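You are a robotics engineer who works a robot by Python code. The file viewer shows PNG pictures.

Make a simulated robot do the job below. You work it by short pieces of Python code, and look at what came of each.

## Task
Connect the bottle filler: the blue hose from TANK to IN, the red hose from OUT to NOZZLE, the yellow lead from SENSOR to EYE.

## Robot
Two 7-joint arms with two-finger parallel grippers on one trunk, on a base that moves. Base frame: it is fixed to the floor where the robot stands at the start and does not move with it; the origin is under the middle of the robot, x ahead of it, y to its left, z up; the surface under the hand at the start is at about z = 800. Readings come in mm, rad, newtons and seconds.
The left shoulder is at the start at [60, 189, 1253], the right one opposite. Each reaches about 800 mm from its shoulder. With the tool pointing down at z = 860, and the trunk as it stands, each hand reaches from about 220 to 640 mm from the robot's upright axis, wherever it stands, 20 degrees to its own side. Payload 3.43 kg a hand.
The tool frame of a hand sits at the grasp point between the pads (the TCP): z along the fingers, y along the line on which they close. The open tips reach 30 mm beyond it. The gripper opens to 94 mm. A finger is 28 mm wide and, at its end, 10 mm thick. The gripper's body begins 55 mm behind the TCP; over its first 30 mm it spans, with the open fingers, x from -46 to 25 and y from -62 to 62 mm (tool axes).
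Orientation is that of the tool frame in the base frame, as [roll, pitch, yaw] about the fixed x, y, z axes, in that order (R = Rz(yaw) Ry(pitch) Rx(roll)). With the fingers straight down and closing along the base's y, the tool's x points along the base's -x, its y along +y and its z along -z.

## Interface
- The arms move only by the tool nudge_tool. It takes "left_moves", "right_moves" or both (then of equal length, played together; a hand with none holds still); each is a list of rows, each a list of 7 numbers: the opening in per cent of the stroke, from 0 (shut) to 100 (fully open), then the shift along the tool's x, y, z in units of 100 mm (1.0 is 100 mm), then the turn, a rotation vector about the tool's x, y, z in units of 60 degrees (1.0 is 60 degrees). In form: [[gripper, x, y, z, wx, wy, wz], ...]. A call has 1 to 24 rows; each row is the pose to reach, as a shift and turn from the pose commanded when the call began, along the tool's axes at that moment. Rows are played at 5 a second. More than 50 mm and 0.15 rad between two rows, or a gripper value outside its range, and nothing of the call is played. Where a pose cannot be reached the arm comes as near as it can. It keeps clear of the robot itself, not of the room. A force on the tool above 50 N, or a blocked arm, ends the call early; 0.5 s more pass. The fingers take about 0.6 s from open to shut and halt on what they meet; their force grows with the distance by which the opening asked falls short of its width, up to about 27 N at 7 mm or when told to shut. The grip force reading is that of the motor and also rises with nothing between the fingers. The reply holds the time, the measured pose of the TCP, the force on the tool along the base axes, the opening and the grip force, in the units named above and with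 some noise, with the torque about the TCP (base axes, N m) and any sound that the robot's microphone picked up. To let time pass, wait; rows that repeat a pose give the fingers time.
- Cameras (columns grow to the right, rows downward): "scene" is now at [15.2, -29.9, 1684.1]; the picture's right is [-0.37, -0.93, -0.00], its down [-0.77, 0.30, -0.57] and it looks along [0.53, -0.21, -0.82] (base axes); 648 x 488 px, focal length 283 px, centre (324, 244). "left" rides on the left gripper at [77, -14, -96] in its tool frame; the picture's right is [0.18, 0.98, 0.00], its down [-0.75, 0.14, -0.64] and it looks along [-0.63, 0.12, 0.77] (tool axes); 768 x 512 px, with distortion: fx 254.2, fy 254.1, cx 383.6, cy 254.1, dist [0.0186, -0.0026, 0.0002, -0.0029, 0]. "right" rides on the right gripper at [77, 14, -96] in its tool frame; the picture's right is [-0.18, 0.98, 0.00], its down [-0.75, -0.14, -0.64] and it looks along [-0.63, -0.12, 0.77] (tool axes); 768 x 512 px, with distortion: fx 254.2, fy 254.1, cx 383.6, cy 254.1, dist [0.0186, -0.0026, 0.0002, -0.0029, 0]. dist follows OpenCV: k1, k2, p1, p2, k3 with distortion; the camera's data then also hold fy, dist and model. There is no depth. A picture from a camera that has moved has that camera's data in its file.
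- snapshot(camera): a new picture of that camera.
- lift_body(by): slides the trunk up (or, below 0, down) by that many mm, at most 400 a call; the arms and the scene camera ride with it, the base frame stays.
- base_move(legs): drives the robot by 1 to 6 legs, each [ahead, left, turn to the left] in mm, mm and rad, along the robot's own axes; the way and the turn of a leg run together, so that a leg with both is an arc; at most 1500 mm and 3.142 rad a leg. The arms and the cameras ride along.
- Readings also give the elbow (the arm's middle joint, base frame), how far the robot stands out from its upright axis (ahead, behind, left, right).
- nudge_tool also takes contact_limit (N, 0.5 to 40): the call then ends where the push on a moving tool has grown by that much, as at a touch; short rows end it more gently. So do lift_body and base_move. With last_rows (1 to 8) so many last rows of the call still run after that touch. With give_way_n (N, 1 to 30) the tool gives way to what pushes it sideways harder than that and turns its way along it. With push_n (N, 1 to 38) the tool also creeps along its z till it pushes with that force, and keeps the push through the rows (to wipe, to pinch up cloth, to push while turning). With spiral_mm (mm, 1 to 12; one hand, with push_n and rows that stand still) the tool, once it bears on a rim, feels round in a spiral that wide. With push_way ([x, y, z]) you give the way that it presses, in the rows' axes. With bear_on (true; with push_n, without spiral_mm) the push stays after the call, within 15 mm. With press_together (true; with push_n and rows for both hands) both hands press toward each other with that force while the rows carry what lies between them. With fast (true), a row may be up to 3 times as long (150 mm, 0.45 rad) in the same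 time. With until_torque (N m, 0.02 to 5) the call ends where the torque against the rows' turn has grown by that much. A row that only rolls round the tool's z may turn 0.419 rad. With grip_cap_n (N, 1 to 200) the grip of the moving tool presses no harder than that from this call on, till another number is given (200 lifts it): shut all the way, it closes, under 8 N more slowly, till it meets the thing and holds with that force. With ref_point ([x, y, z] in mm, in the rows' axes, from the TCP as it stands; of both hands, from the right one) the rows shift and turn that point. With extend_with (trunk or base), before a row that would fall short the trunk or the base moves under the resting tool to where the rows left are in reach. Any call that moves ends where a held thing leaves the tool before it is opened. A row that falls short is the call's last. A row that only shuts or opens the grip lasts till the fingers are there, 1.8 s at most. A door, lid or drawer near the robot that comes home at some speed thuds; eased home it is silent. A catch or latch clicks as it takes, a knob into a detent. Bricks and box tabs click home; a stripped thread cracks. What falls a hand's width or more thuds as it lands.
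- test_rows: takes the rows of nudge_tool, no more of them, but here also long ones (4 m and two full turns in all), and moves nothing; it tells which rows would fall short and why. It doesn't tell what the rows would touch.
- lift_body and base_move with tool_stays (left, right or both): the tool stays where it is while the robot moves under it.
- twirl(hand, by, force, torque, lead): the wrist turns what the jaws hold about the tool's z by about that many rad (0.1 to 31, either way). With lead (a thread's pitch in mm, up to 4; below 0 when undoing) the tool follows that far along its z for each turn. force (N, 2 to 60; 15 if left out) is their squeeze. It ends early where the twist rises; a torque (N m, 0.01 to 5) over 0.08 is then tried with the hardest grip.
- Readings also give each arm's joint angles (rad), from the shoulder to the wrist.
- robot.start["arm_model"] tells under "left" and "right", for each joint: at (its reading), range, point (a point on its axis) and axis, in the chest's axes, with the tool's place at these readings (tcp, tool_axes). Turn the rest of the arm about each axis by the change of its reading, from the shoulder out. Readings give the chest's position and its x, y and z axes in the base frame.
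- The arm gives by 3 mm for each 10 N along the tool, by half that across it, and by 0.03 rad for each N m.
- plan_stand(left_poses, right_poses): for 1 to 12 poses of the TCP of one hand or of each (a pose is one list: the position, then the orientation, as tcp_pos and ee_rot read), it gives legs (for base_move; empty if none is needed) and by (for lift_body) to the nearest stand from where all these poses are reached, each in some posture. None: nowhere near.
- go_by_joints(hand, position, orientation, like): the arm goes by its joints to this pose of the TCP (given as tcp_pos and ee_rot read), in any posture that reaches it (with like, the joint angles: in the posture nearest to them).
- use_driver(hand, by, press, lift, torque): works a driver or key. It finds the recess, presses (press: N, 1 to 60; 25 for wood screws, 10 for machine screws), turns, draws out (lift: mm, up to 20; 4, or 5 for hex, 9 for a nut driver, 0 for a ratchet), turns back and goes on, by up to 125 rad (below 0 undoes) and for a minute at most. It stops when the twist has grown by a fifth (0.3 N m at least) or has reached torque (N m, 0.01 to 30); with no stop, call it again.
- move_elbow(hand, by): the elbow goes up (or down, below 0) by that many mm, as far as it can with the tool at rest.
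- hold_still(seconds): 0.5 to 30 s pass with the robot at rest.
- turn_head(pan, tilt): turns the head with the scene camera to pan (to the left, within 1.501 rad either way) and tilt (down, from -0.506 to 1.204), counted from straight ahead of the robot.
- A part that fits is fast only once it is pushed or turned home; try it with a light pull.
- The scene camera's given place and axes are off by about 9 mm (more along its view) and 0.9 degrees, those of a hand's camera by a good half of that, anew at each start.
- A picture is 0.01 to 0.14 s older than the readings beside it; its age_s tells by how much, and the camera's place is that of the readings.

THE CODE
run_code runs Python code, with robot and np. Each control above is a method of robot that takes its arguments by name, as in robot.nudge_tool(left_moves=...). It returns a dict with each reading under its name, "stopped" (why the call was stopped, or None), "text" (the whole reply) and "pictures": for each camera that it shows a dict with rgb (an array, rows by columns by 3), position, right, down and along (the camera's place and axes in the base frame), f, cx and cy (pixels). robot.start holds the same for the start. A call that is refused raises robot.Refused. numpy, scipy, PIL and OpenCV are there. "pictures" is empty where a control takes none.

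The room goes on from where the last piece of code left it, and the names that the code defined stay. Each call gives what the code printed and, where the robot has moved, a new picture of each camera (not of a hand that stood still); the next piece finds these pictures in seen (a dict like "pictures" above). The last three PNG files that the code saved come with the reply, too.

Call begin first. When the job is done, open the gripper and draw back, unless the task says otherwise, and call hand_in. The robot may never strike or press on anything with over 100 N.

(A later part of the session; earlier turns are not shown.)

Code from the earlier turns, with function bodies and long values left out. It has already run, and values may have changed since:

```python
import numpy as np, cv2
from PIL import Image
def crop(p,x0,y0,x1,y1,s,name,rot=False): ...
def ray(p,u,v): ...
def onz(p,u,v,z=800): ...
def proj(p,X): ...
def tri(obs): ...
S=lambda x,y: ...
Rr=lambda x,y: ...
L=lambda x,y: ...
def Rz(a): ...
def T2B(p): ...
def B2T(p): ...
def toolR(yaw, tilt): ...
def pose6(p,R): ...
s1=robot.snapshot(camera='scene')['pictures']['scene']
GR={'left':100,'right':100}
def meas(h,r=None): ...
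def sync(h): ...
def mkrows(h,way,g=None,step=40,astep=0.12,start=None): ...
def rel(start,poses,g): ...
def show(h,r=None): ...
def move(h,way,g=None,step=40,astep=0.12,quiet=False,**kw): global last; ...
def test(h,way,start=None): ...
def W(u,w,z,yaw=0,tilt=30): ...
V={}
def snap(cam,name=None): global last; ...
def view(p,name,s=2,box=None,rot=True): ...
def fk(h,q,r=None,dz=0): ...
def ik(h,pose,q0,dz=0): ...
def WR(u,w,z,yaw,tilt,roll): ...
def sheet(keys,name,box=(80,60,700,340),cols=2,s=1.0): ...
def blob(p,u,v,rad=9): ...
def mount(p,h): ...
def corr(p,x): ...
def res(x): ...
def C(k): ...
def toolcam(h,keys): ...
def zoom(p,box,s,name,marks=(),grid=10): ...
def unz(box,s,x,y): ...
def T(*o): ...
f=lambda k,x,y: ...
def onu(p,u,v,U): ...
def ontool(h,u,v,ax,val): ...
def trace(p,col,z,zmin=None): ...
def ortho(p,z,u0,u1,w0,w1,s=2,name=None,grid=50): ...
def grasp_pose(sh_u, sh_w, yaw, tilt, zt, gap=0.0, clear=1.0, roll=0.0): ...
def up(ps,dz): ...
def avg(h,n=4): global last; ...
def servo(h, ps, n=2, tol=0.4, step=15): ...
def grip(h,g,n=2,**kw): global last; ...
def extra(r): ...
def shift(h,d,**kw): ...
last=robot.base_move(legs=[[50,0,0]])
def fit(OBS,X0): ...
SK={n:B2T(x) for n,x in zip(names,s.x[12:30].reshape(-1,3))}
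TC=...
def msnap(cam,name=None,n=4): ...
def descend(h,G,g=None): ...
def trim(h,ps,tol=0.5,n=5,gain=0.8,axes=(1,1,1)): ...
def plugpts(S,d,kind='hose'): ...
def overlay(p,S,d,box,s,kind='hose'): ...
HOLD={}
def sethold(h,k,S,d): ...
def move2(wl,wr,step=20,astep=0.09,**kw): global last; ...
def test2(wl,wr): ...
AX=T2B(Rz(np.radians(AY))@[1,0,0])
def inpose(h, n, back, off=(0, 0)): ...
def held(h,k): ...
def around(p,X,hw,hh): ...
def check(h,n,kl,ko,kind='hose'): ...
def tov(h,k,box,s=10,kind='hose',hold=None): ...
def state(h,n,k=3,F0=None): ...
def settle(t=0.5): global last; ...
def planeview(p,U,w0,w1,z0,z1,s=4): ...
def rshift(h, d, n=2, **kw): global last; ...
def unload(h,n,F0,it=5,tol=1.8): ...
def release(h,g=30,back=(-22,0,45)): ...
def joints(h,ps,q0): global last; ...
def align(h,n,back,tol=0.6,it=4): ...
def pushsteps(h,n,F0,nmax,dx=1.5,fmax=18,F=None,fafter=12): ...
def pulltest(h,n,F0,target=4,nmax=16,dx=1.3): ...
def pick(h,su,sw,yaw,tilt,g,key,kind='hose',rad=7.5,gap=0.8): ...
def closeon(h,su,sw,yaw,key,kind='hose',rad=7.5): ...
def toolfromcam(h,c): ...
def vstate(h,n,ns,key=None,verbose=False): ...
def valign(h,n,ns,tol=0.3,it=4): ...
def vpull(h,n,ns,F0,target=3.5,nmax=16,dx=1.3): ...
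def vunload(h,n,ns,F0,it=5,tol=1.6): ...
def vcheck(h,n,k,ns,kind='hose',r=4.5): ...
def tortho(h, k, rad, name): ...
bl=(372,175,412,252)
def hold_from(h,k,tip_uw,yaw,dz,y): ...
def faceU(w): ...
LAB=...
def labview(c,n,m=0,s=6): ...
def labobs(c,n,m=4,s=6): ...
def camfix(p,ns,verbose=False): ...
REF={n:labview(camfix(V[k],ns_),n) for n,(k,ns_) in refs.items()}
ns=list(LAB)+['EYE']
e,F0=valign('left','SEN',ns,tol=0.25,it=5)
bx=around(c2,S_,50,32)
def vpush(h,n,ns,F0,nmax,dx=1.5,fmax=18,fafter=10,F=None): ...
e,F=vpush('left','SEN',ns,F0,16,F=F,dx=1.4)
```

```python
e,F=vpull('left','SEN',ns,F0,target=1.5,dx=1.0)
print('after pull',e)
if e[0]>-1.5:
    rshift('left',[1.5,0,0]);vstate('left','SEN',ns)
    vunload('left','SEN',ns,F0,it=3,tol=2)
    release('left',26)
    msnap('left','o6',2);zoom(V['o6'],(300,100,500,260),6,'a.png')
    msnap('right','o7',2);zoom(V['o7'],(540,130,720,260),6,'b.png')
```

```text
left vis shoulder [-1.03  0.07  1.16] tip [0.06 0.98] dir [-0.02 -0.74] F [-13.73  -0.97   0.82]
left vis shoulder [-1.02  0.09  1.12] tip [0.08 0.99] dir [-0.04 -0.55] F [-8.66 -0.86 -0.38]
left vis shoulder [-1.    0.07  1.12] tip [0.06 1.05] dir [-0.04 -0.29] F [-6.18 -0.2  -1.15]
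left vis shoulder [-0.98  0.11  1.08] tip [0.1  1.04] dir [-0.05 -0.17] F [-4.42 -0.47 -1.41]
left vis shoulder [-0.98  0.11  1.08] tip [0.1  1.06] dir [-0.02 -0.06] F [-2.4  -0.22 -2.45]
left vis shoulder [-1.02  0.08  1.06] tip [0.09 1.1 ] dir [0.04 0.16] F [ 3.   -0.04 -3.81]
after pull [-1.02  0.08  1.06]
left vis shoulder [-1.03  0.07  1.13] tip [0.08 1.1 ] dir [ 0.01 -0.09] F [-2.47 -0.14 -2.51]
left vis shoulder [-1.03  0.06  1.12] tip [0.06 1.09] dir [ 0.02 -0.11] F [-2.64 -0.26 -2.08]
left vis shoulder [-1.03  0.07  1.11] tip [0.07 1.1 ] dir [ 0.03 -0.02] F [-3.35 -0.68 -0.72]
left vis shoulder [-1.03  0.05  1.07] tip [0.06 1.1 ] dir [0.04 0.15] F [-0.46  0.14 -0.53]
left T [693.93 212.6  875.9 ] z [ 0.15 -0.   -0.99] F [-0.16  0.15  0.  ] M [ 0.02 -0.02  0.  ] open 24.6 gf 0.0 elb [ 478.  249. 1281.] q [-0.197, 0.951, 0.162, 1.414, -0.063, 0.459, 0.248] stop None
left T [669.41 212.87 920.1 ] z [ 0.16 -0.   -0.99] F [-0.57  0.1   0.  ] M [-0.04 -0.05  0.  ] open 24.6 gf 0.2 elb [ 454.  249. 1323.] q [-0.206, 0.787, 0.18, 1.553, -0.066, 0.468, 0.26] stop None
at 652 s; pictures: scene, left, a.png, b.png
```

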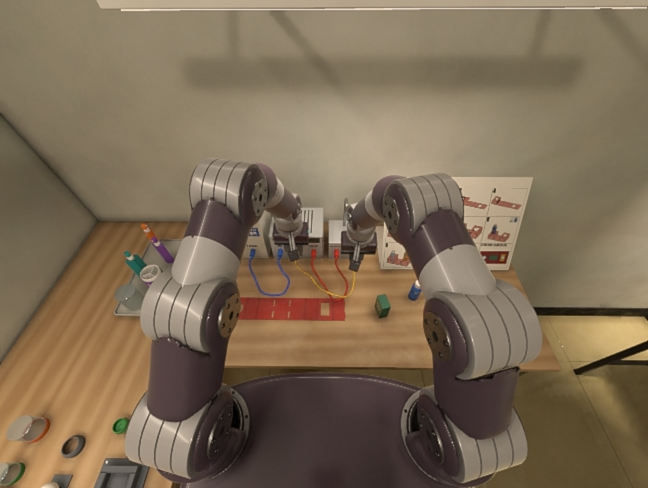

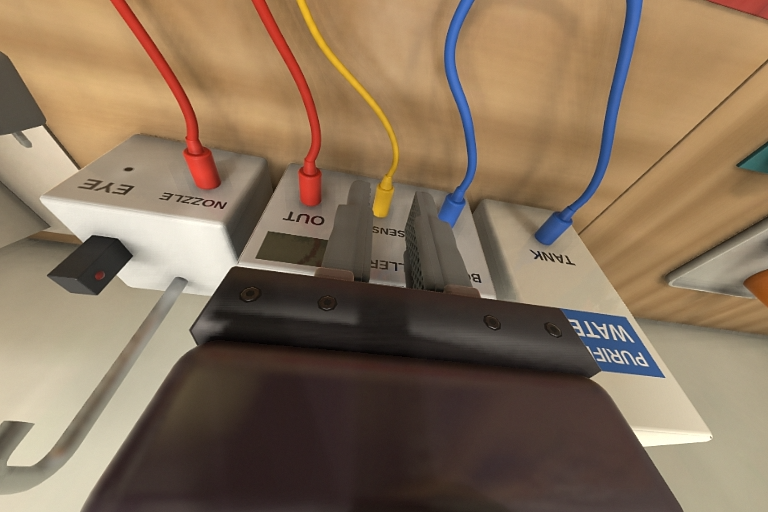

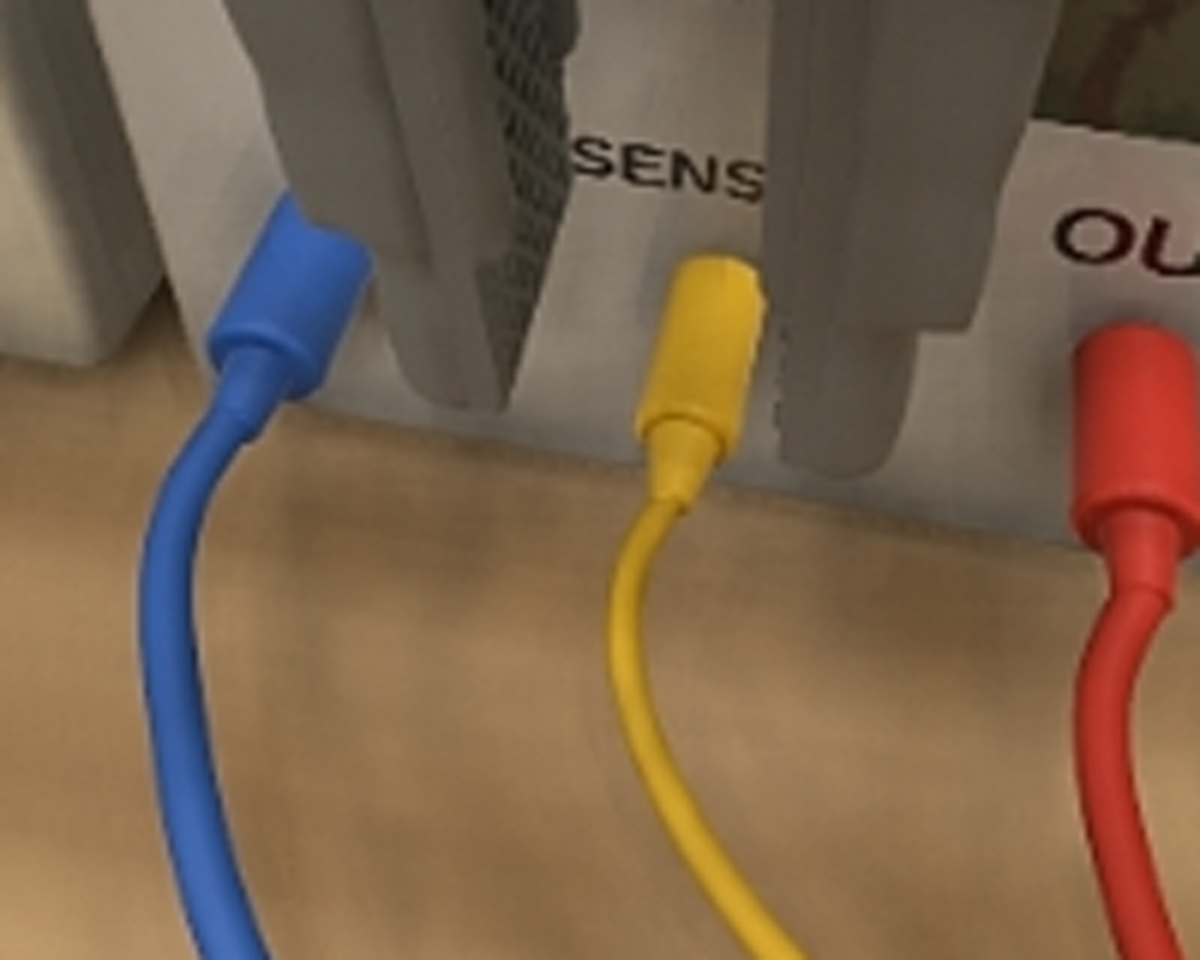

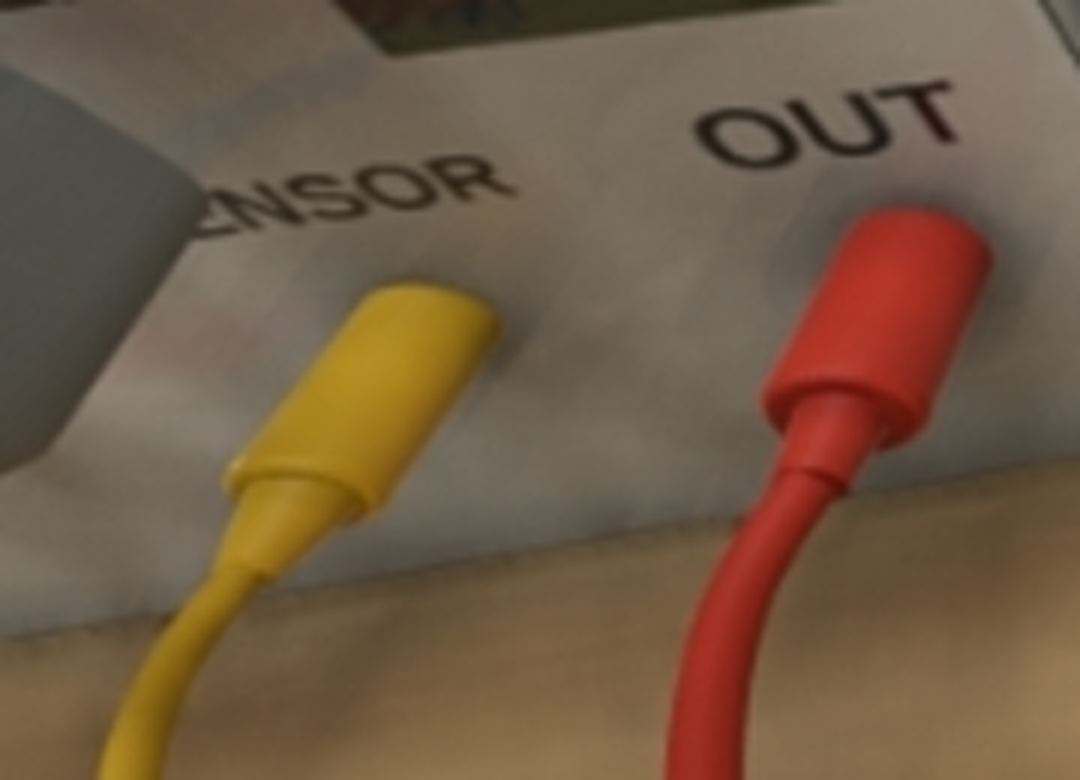

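```python
s_,d_=HOLD['right'];ray_=s_-TC['right']['position'];ray_/=np.linalg.norm(ray_);HOLD['right']=(s_+1.0*ray_*[1,0,1],d_)
move('right',[up(inpose('right','EYE',35),15),inpose('right','EYE',28),inpose('right','EYE',20)],step=6)
ns=list(LAB)
e,F0=valign('right','EYE',ns,tol=0.35,it=5)
msnap('right','z5',2);msnap('left','z6',3)
vcheck('right','EYE','z5',ns,'jack',2.2)
c=camfix(V['z5'],ns);t,R=toolfromcam('right',c);s_,d_=HOLD['right'];S_=t+R@s_
c2=camfix(V['z6'],ns,True);bx=around(c2,S_,50,32)
m=[tuple(x) for x in proj(c2,plugpts(S_,R@d_,'jack'))]+[(*x,(255,0,0)) for x in proj(c2,[T2B(SK['EYE']+[0,2.2*np.cos(t),2.2*np.sin(t)]) for t in np.linspace(0,6.28,16)])]
Image.fromarray(np.vstack([zoom(c2,bx,9,None,m),zoom(c2,bx,9,None)])).save('b.png')
```

```text
right T [674.45  30.77 871.1 ] z [ 0.15 -0.01 -0.99] F [-0.16  0.15 -1.  ] M [-0.01 -0.    0.03] open 11.8 gf 27.3 elb [ 460.  -12. 1274.] q [-0.232, 0.721, 0.6, 1.189, -0.093, 0.485, 0.325] stop None
fix [('tOUT', 0.96)] [-0.52  0.29  0.52] px [-0.02  0.01]
right vis shoulder [-20.56  -1.35  -2.03] tip [-1.5  -2.05] dir [-0.61 -0.06] F [-0.29 -0.3  -0.05]
right vis shoulder [-18.03   0.9   -0.96] tip [ 0.78 -0.96] dir [-0.5   0.02] F [ 0.03 -0.01 -0.38]
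right vis shoulder [-18.23   0.93   0.01] tip [ 0.81 -0.04] dir [-0.52 -0.19] F [ 0.38  0.06 -0.06]
right vis shoulder [-18.06  -0.58   1.5 ] tip [-0.71  1.46] dir [-0.55 -0.15] F [ 0.31 -0.46 -0.09]
right vis shoulder [-17.27   0.08  -0.74] tip [-0.03 -0.74] dir [-0.48 -0.01] F [ 0.14 -0.04 -0.4 ]
fix [('tTANK', 0.93), ('tOUT', 0.95), ('tNOZ', 0.89)] [-0.47  1.01 -1.  ] px [-0.02  0.06  0.12  0.01 -0.12 -0.01]
at 665 s; pictures: scene, right, a.png, b.png
```

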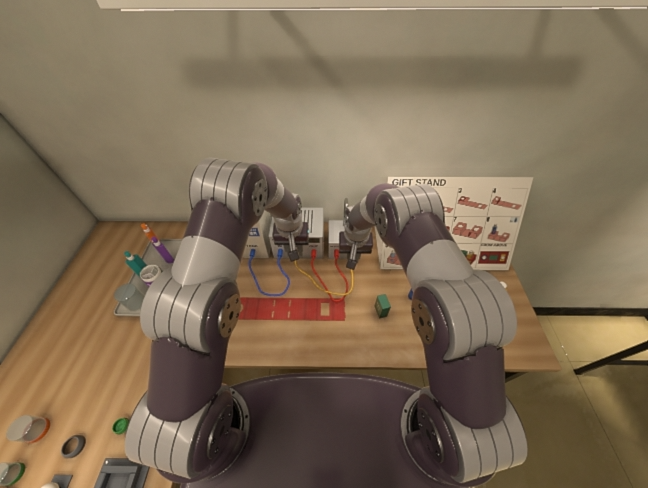

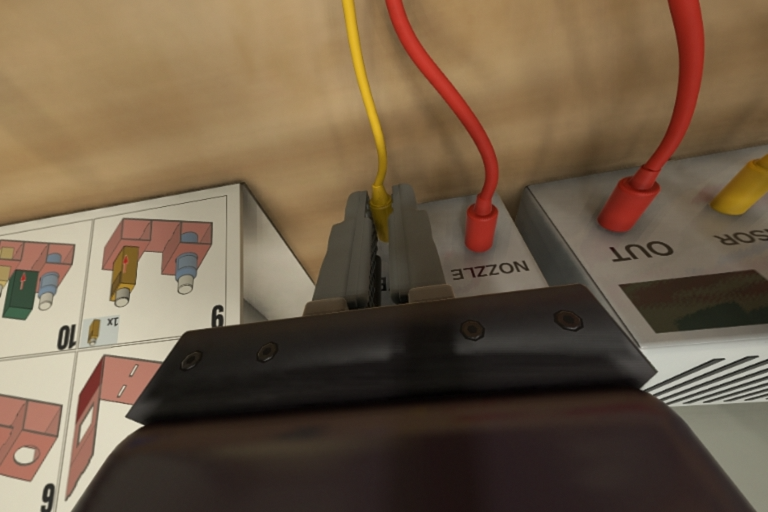

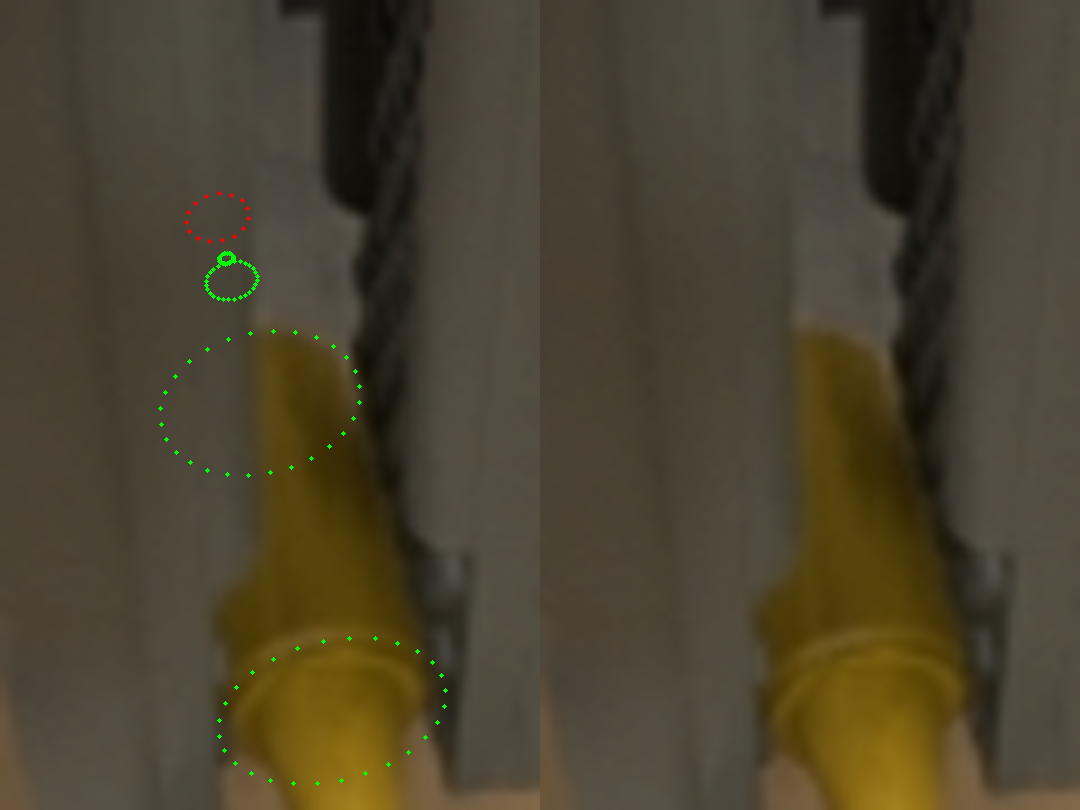

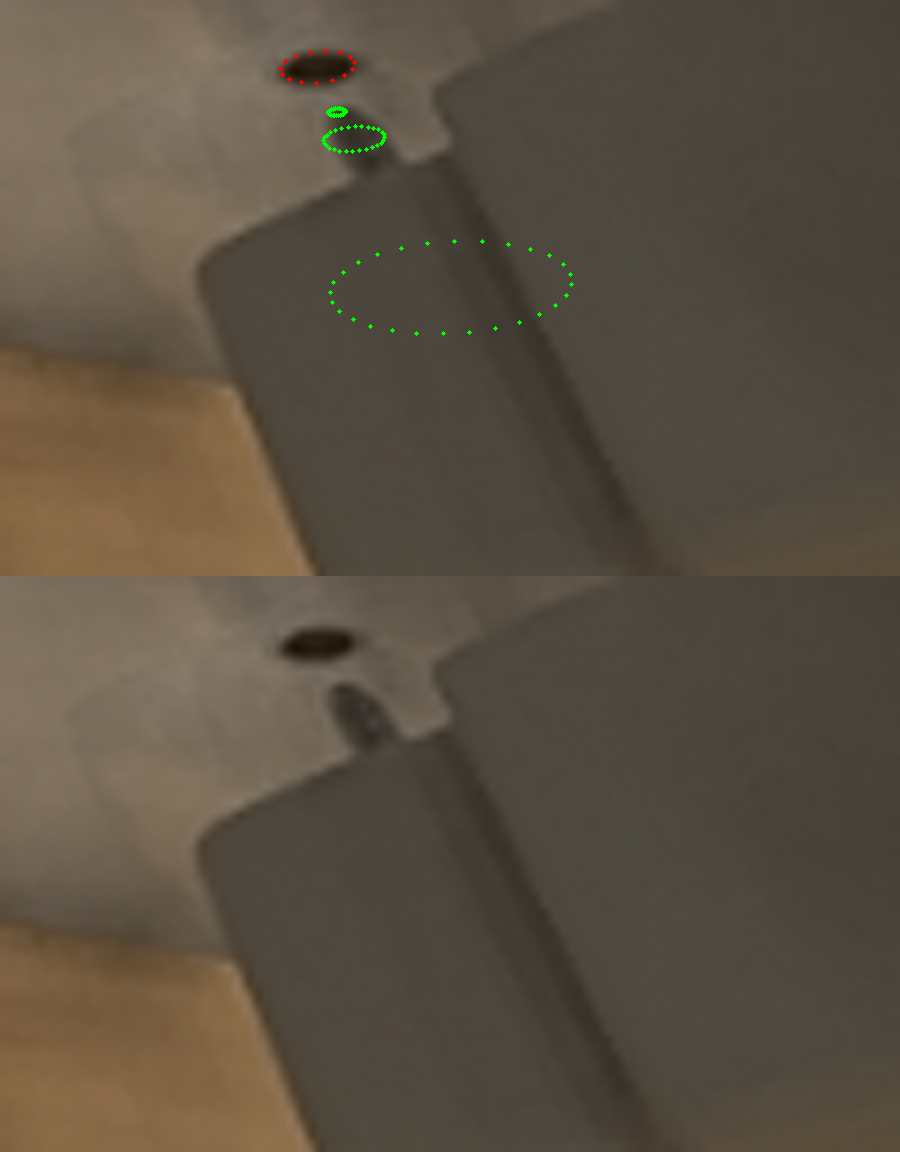

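```python
REF['tNOZ']=labview(camfix(V['q3'],['SEN','NOZ','EYE'],True),'tNOZ')
e,F0=valign('right','EYE',ns,tol=0.35,it=4)
for i in range(8):
    t_=(e[1:]);c_=np.clip(-t_*0.5,-.3,.3) if e[0]<-14.5 else np.zeros(2)
    rshift('right',[0.9,c_[0],c_[1]],n=2);e,d,F=vstate('right','EYE',ns)
    if np.linalg.norm(F-F0)>3.2: break
msnap('left','z7',3);zoom(V['z7'],bx,9,'b.png');
```

```text
fix ['SEN', 'NOZ', 'EYE'] [-0.13  0.09 -0.12] px [-0.01 -0.08 -0.    0.04  0.01  0.06]
fix [('tOUT', 0.97)] [ 0.5   0.24 -0.49] px [0.02 0.01]
right vis shoulder [-17.27   0.08  -0.74] tip [-0.03 -0.74] dir [-0.48 -0.01] F [-0.17 -0.2  -0.47]
right vis shoulder [-16.35   0.28   0.22] tip [0.15 0.2 ] dir [-0.55 -0.06] F [-0.28  0.29  0.26]
right vis shoulder [-16.56   0.3    1.12] tip [0.16 1.11] dir [-0.58 -0.05] F [0.32 0.01 0.49]
right vis shoulder [-16.65  -1.71   1.11] tip [-1.84  1.08] dir [-0.57 -0.14] F [ 0.01 -0.06 -0.05]
right vis shoulder [-15.19  -0.33  -0.04] tip [-0.45 -0.04] dir [-0.53 -0.  ] F [ 0.02 -0.   -0.03]
right vis shoulder [-13.07   0.36   0.02] tip [0.24 0.  ] dir [-0.52 -0.07] F [-0.01  0.04  0.08]
right vis shoulder [-13.08   0.35   0.  ] tip [ 0.23 -0.01] dir [-0.52 -0.07] F [ 0.04 -0.07 -0.05]
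right vis shoulder [-12.25   0.21   0.25] tip [0.09 0.23] dir [-0.5  -0.08] F [ 0.2   0.21 -0.08]
right vis shoulder [-12.22   0.23   0.22] tip [0.11 0.21] dir [-0.5  -0.08] F [-0.11  0.54 -0.16]
right vis shoulder [-10.49  -0.37   0.27] tip [-0.38  0.2 ] dir [-0.04 -0.31] F [-2.37 -0.79  0.46]
at 682 s; pictures: scene, right, b.png
```

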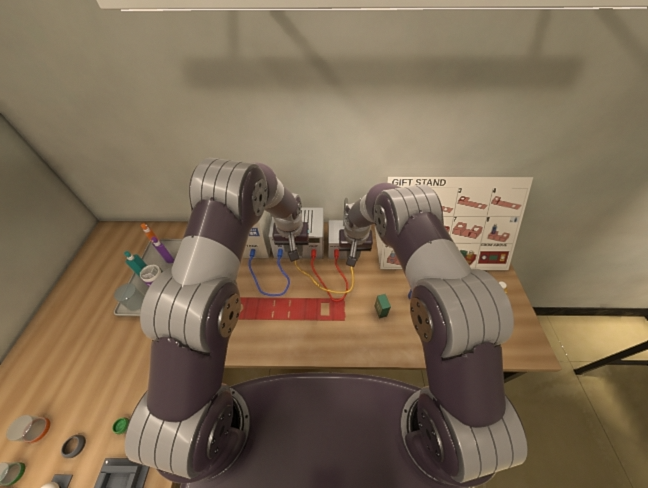

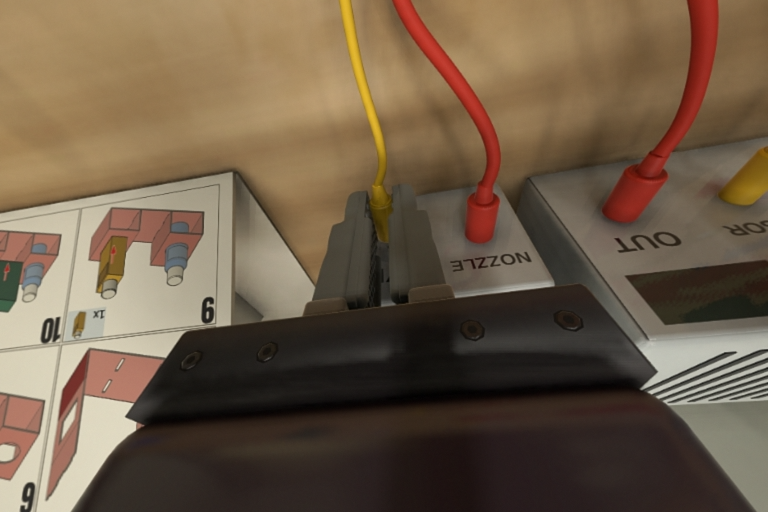

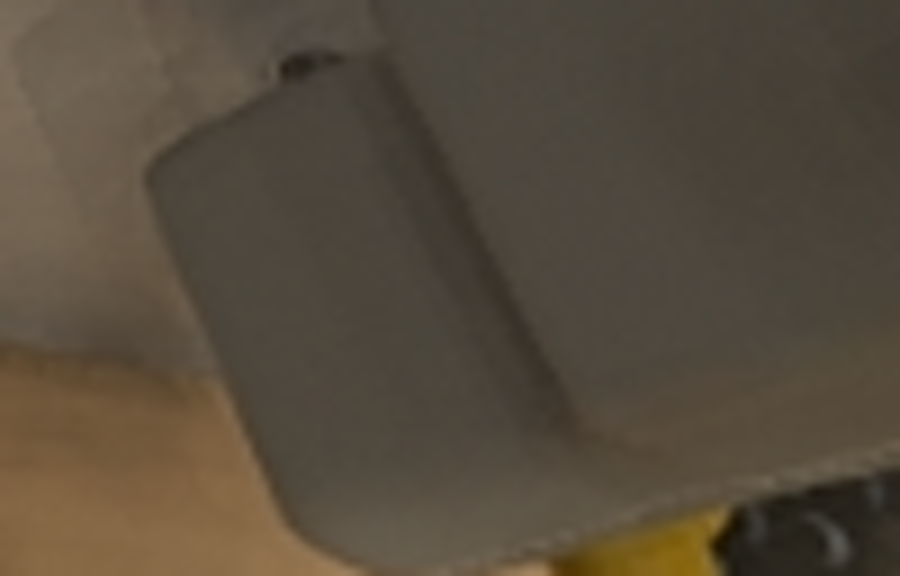

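```python
e,F=vpush('right','EYE',ns,F0,18,F=F,dx=1.4,fmax=17)
show('right')
```

```text
right vis shoulder [-10.69  -0.44   0.39] tip [-0.51  0.33] dir [-0.3  -0.27] F [-2.76 -2.4  -0.23]
right vis shoulder [-7.92 -0.2   0.31] tip [-0.23  0.27] dir [-0.13 -0.2 ] F [-1.26 -0.6  -0.03]
right vis shoulder [-6.54 -0.    0.22] tip [-0.02  0.16] dir [-0.09 -0.24] F [-3.36  0.1  -0.01]
right vis shoulder [-6.42 -0.29  0.4 ] tip [-0.31  0.32] dir [-0.1  -0.32] F [-4.09  0.44  0.26]
right vis shoulder [-5.86 -0.32  0.4 ] tip [-0.35  0.29] dir [-0.13 -0.47] F [-5.64  0.32  1.13]
right vis shoulder [-5.48 -0.32  0.41] tip [-0.35  0.29] dir [-0.13 -0.53] F [-6.84  0.27  1.42]
right vis shoulder [-4.42 -0.3   0.44] tip [-0.33  0.27] dir [-0.13 -0.71] F [-9.25  0.56  1.62]
  >> heard: snap
right vis shoulder [-1.14 -0.24  0.33] tip [-0.25  0.21] dir [-0.08 -0.49] F [-7.14  0.29  0.61]
right vis shoulder [-0.62 -0.24  0.32] tip [-0.25  0.21] dir [-0.07 -0.5 ] F [-6.57  0.32  0.52]
right vis shoulder [-0.29 -0.33  0.42] tip [-0.35  0.25] dir [-0.07 -0.72] F [-9.16  0.72  1.43]
right vis shoulder [-0.23 -0.34  0.44] tip [-0.35  0.24] dir [-0.03 -0.86] F [-11.77   0.76   2.57]
right T [694.44  31.67 874.7 ] z [ 0.14 -0.01 -0.99] F [-11.82   0.41   2.8 ] M [0.04 0.18 0.03] open 11.8 gf 26.9 elb [ 468.  -14. 1264.] q [-0.222, 0.808, 0.532, 1.093, -0.07, 0.574, 0.283] stop None
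at 700 s; pictures: scene, right
```

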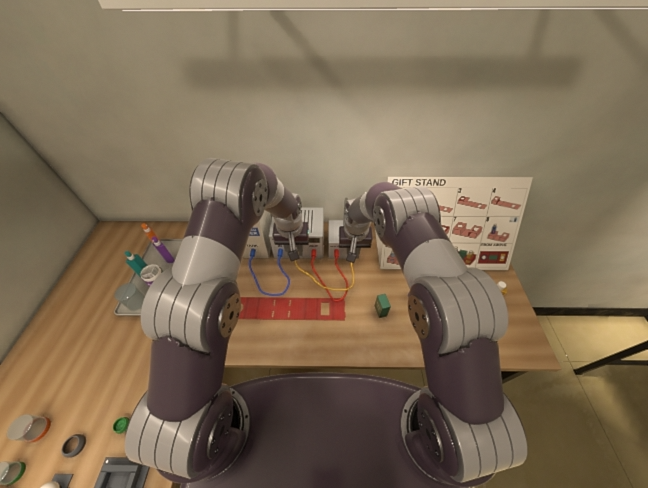

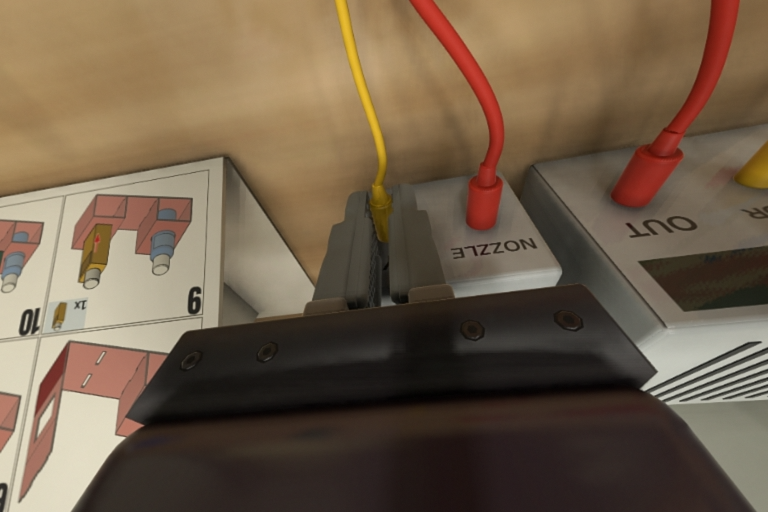

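```python
e,F=vpull('right','EYE',ns,F0,target=1.5,dx=1.0)
print('after pull',e)
if e[0]>-0.8:
    rshift('right',[1.2,0,0]);vstate('right','EYE',ns)
    vunload('right','EYE',ns,F0,it=3,tol=2)
    release('right',26)
    move2([W(655,215,960,0,9)],[W(655,25,960,0,9)],step=12)
    GR['left']=100;GR['right']=100
    move2([W(650,300,960,0,9)],[W(650,75,960,0,9)],step=12)
    msnap('left','f1',3);msnap('right','f2',3)
    view(V['f1'],'a.png',2.2,(80,0,700,340));view(V['f2'],'b.png',2.2,(80,0,700,340))
```

```text
right vis shoulder [-0.16 -0.33  0.42] tip [-0.33  0.24] dir [-0.   -0.79] F [-9.59  0.97  1.3 ]
right vis shoulder [-0.08 -0.23  0.17] tip [-0.24  0.02] dir [-0.03 -0.67] F [-8.01  0.37  0.89]
right vis shoulder [-0.09 -0.24  0.16] tip [-0.25  0.03] dir [-0.04 -0.56] F [-5.54  0.36 -0.24]
right vis shoulder [ 0.06 -0.18  0.  ] tip [-0.18 -0.11] dir [ 0.   -0.46] F [-3.42  0.13 -0.37]
right vis shoulder [-0.3  -0.37  0.32] tip [-0.39  0.27] dir [-0.08 -0.21] F [ 0.08 -0.1  -0.06]
right vis shoulder [-0.3  -0.36  0.32] tip [-0.38  0.27] dir [-0.08 -0.18] F [0.19 0.11 0.31]
right vis shoulder [-0.32 -0.36  0.32] tip [-0.38  0.29] dir [-0.06 -0.12] F [ 3.36 -0.05 -2.93]
after pull [-0.32 -0.36  0.32]
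right vis shoulder [-0.25 -0.3   0.27] tip [-0.31  0.26] dir [-0.05 -0.02] F [ 3.05 -0.01 -0.66]
right vis shoulder [-0.25 -0.3   0.26] tip [-0.31  0.26] dir [-0.05 -0.02] F [ 2.56 -0.31 -0.47]
right vis shoulder [-0.25 -0.29  0.27] tip [-0.3   0.24] dir [-0.06 -0.14] F [0.04 0.03 0.13]
right T [694.39  30.68 874.9 ] z [ 0.15 -0.   -0.99] F [ 1.09 -0.33  0.8 ] M [0.02 0.01 0.01] open 24.5 gf 0.0 elb [ 465.  -13. 1267.] q [-0.222, 0.789, 0.546, 1.112, -0.077, 0.548, 0.29] stop None
right T [674.39  32.89 919.7 ] z [ 0.15 -0.   -0.99] F [ 0.22 -0.02 -0.3 ] M [-0.01 -0.   -0.02] open 24.5 gf 0.1 elb [ 443.  -17. 1304.] q [-0.236, 0.613, 0.574, 1.244, -0.079, 0.564, 0.305] stop None
left T [653.15 215.65 959.6 ] z [ 0.16 -0.   -0.99] F [ 0.49 -0.45 -0.4 ] M [-0.04  0.01  0.02] open 24.6 gf 0.0 elb [ 426.  252. 1356.] q [-0.209, 0.658, 0.176, 1.648, -0.059, 0.503, 0.244] stop None
right T [656.62  25.03 960.4 ] z [ 0.16 -0.   -0.99] F [ 0.14 -0.37  0.4 ] M [-0.01  0.02 -0.02] open 24.5 gf 0.0 elb [ 419.  -23. 1337.] q [-0.23, 0.466, 0.581, 1.351, -0.068, 0.588, 0.295] stop None
left T [648.1  301.71 958.1 ] z [ 0.15 -0.   -0.99] F [-0.23 -0.52 -0.4 ] M [-0.    0.03 -0.05] open 93.6 gf 0.0 elb [ 428.  304. 1364.] q [-0.007, 0.618, 0.202, 1.695, 0.01, 0.468, -0.016] stop None
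right T [651.17  74.87 959.4 ] z [ 0.16  0.   -0.99] F [ 0.04 -0.09 -0.8 ] M [0.   0.   0.04] open 93.5 gf 0.1 elb [ 419.    0. 1334.] q [-0.34, 0.503, 0.564, 1.311, -0.093, 0.618, 0.422] stop None
at 725 s; pictures: scene, right, left, a.png, b.png
```

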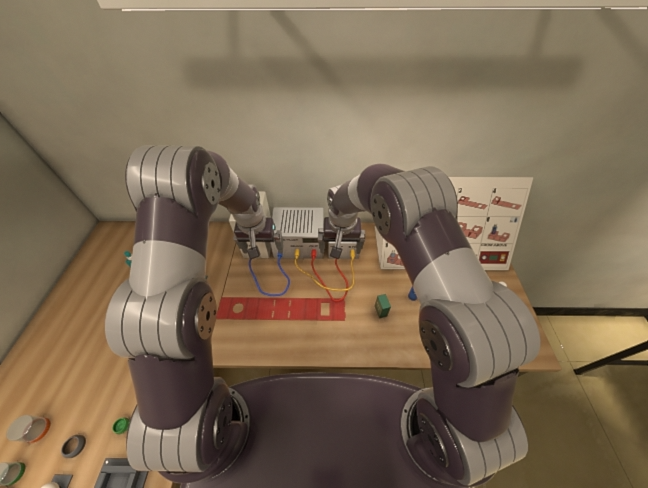

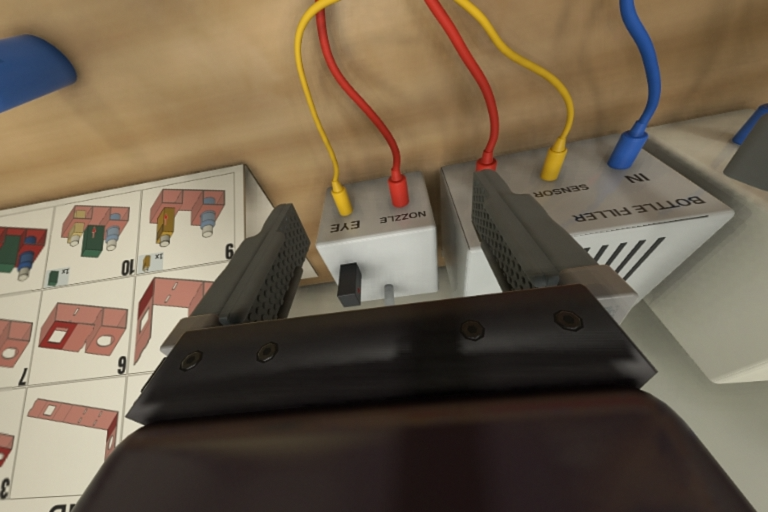

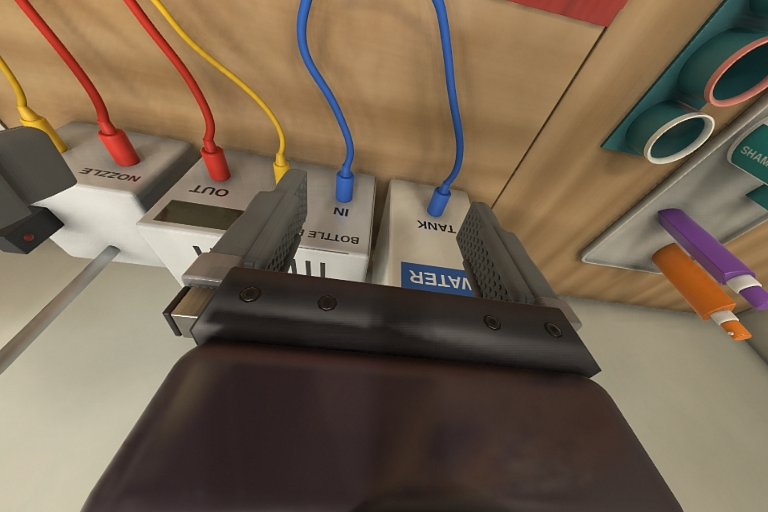

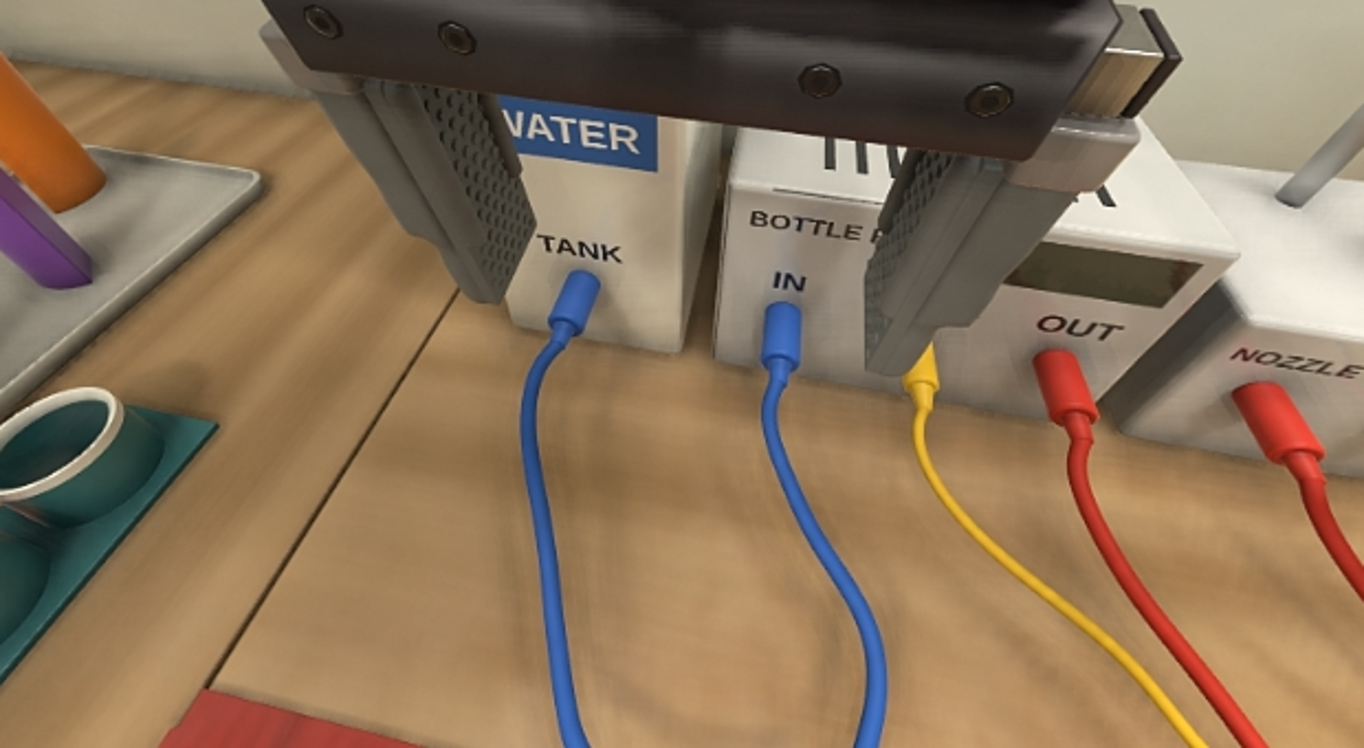

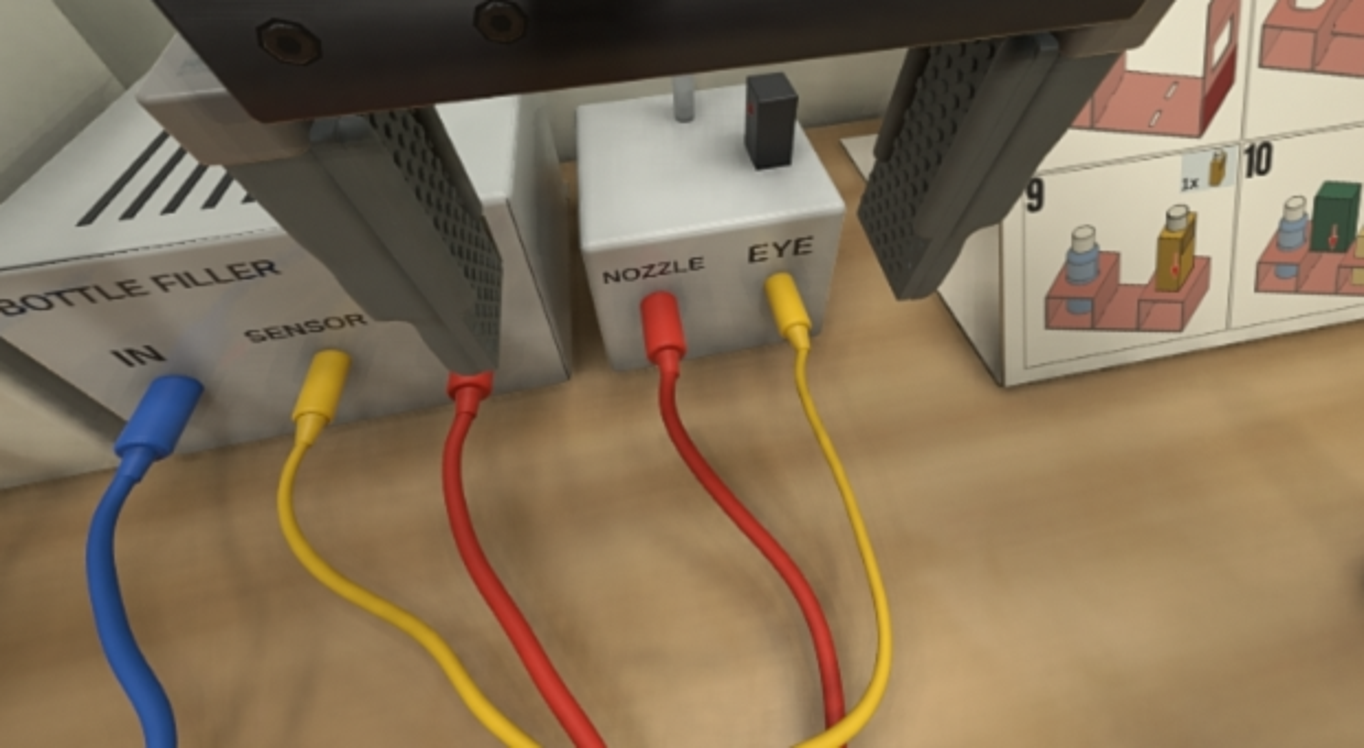

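```python
ims=[]
for n,k,kind in (('TANK','f1','hose'),('IN','f1','hose'),('OUT','f1','hose'),('NOZ','f2','hose'),('SEN','f2','jack'),('EYE','f2','jack')):
    c=camfix(V[k],list(LAB));S_=T2B(SK[n]);b_=around(c,S_-12*AX,22,26)
    pts_=plugpts(S_,AX,kind)[:56]
    ims.append(zoom(c,b_,9,None,[tuple(m) for m in proj(c,pts_)]))
Image.fromarray(np.vstack([np.hstack(ims[:3]),np.hstack(ims[3:])])).save('a.png')
move2([W(560,330,1010,0,6),W(470,380,1050,0,3)],[W(560,0,1010,0,6),W(470,-200,1050,0,3)],step=20)
settle(3)
s9=snap('scene','s9')
Image.fromarray(np.vstack([ortho(s1,805,330,800,-420,640,1.2,grid=0),ortho(s9,805,330,800,-420,640,1.2,grid=0)])).save('b.png')
crop(s9,150,160,550,380,3.3,'c.png')
```

```text
left T [ 469.21  380.45 1047.3 ] z [ 0.05 -0.   -1.  ] F [-0.05  0.41 -0.2 ] M [ 0.   -0.01  0.01] open 93.6 gf 0.1 elb [ 276.  326. 1449.] q [0.29, 0.047, 0.229, 2.232, 0.031, 0.583, -0.325] stop None
right T [ 468.38 -197.85 1049.3 ] z [ 0.05  0.   -1.  ] F [1.19 1.1  0.  ] M [-0.03 -0.02  0.01] open 93.5 gf 0.1 elb [ 269. -110. 1435.] q [0.45, -0.154, 0.618, 1.944, 0.042, 0.684, -0.469] stop None
at 732 s; pictures: scene, right, left, a.png, b.png, c.png
```

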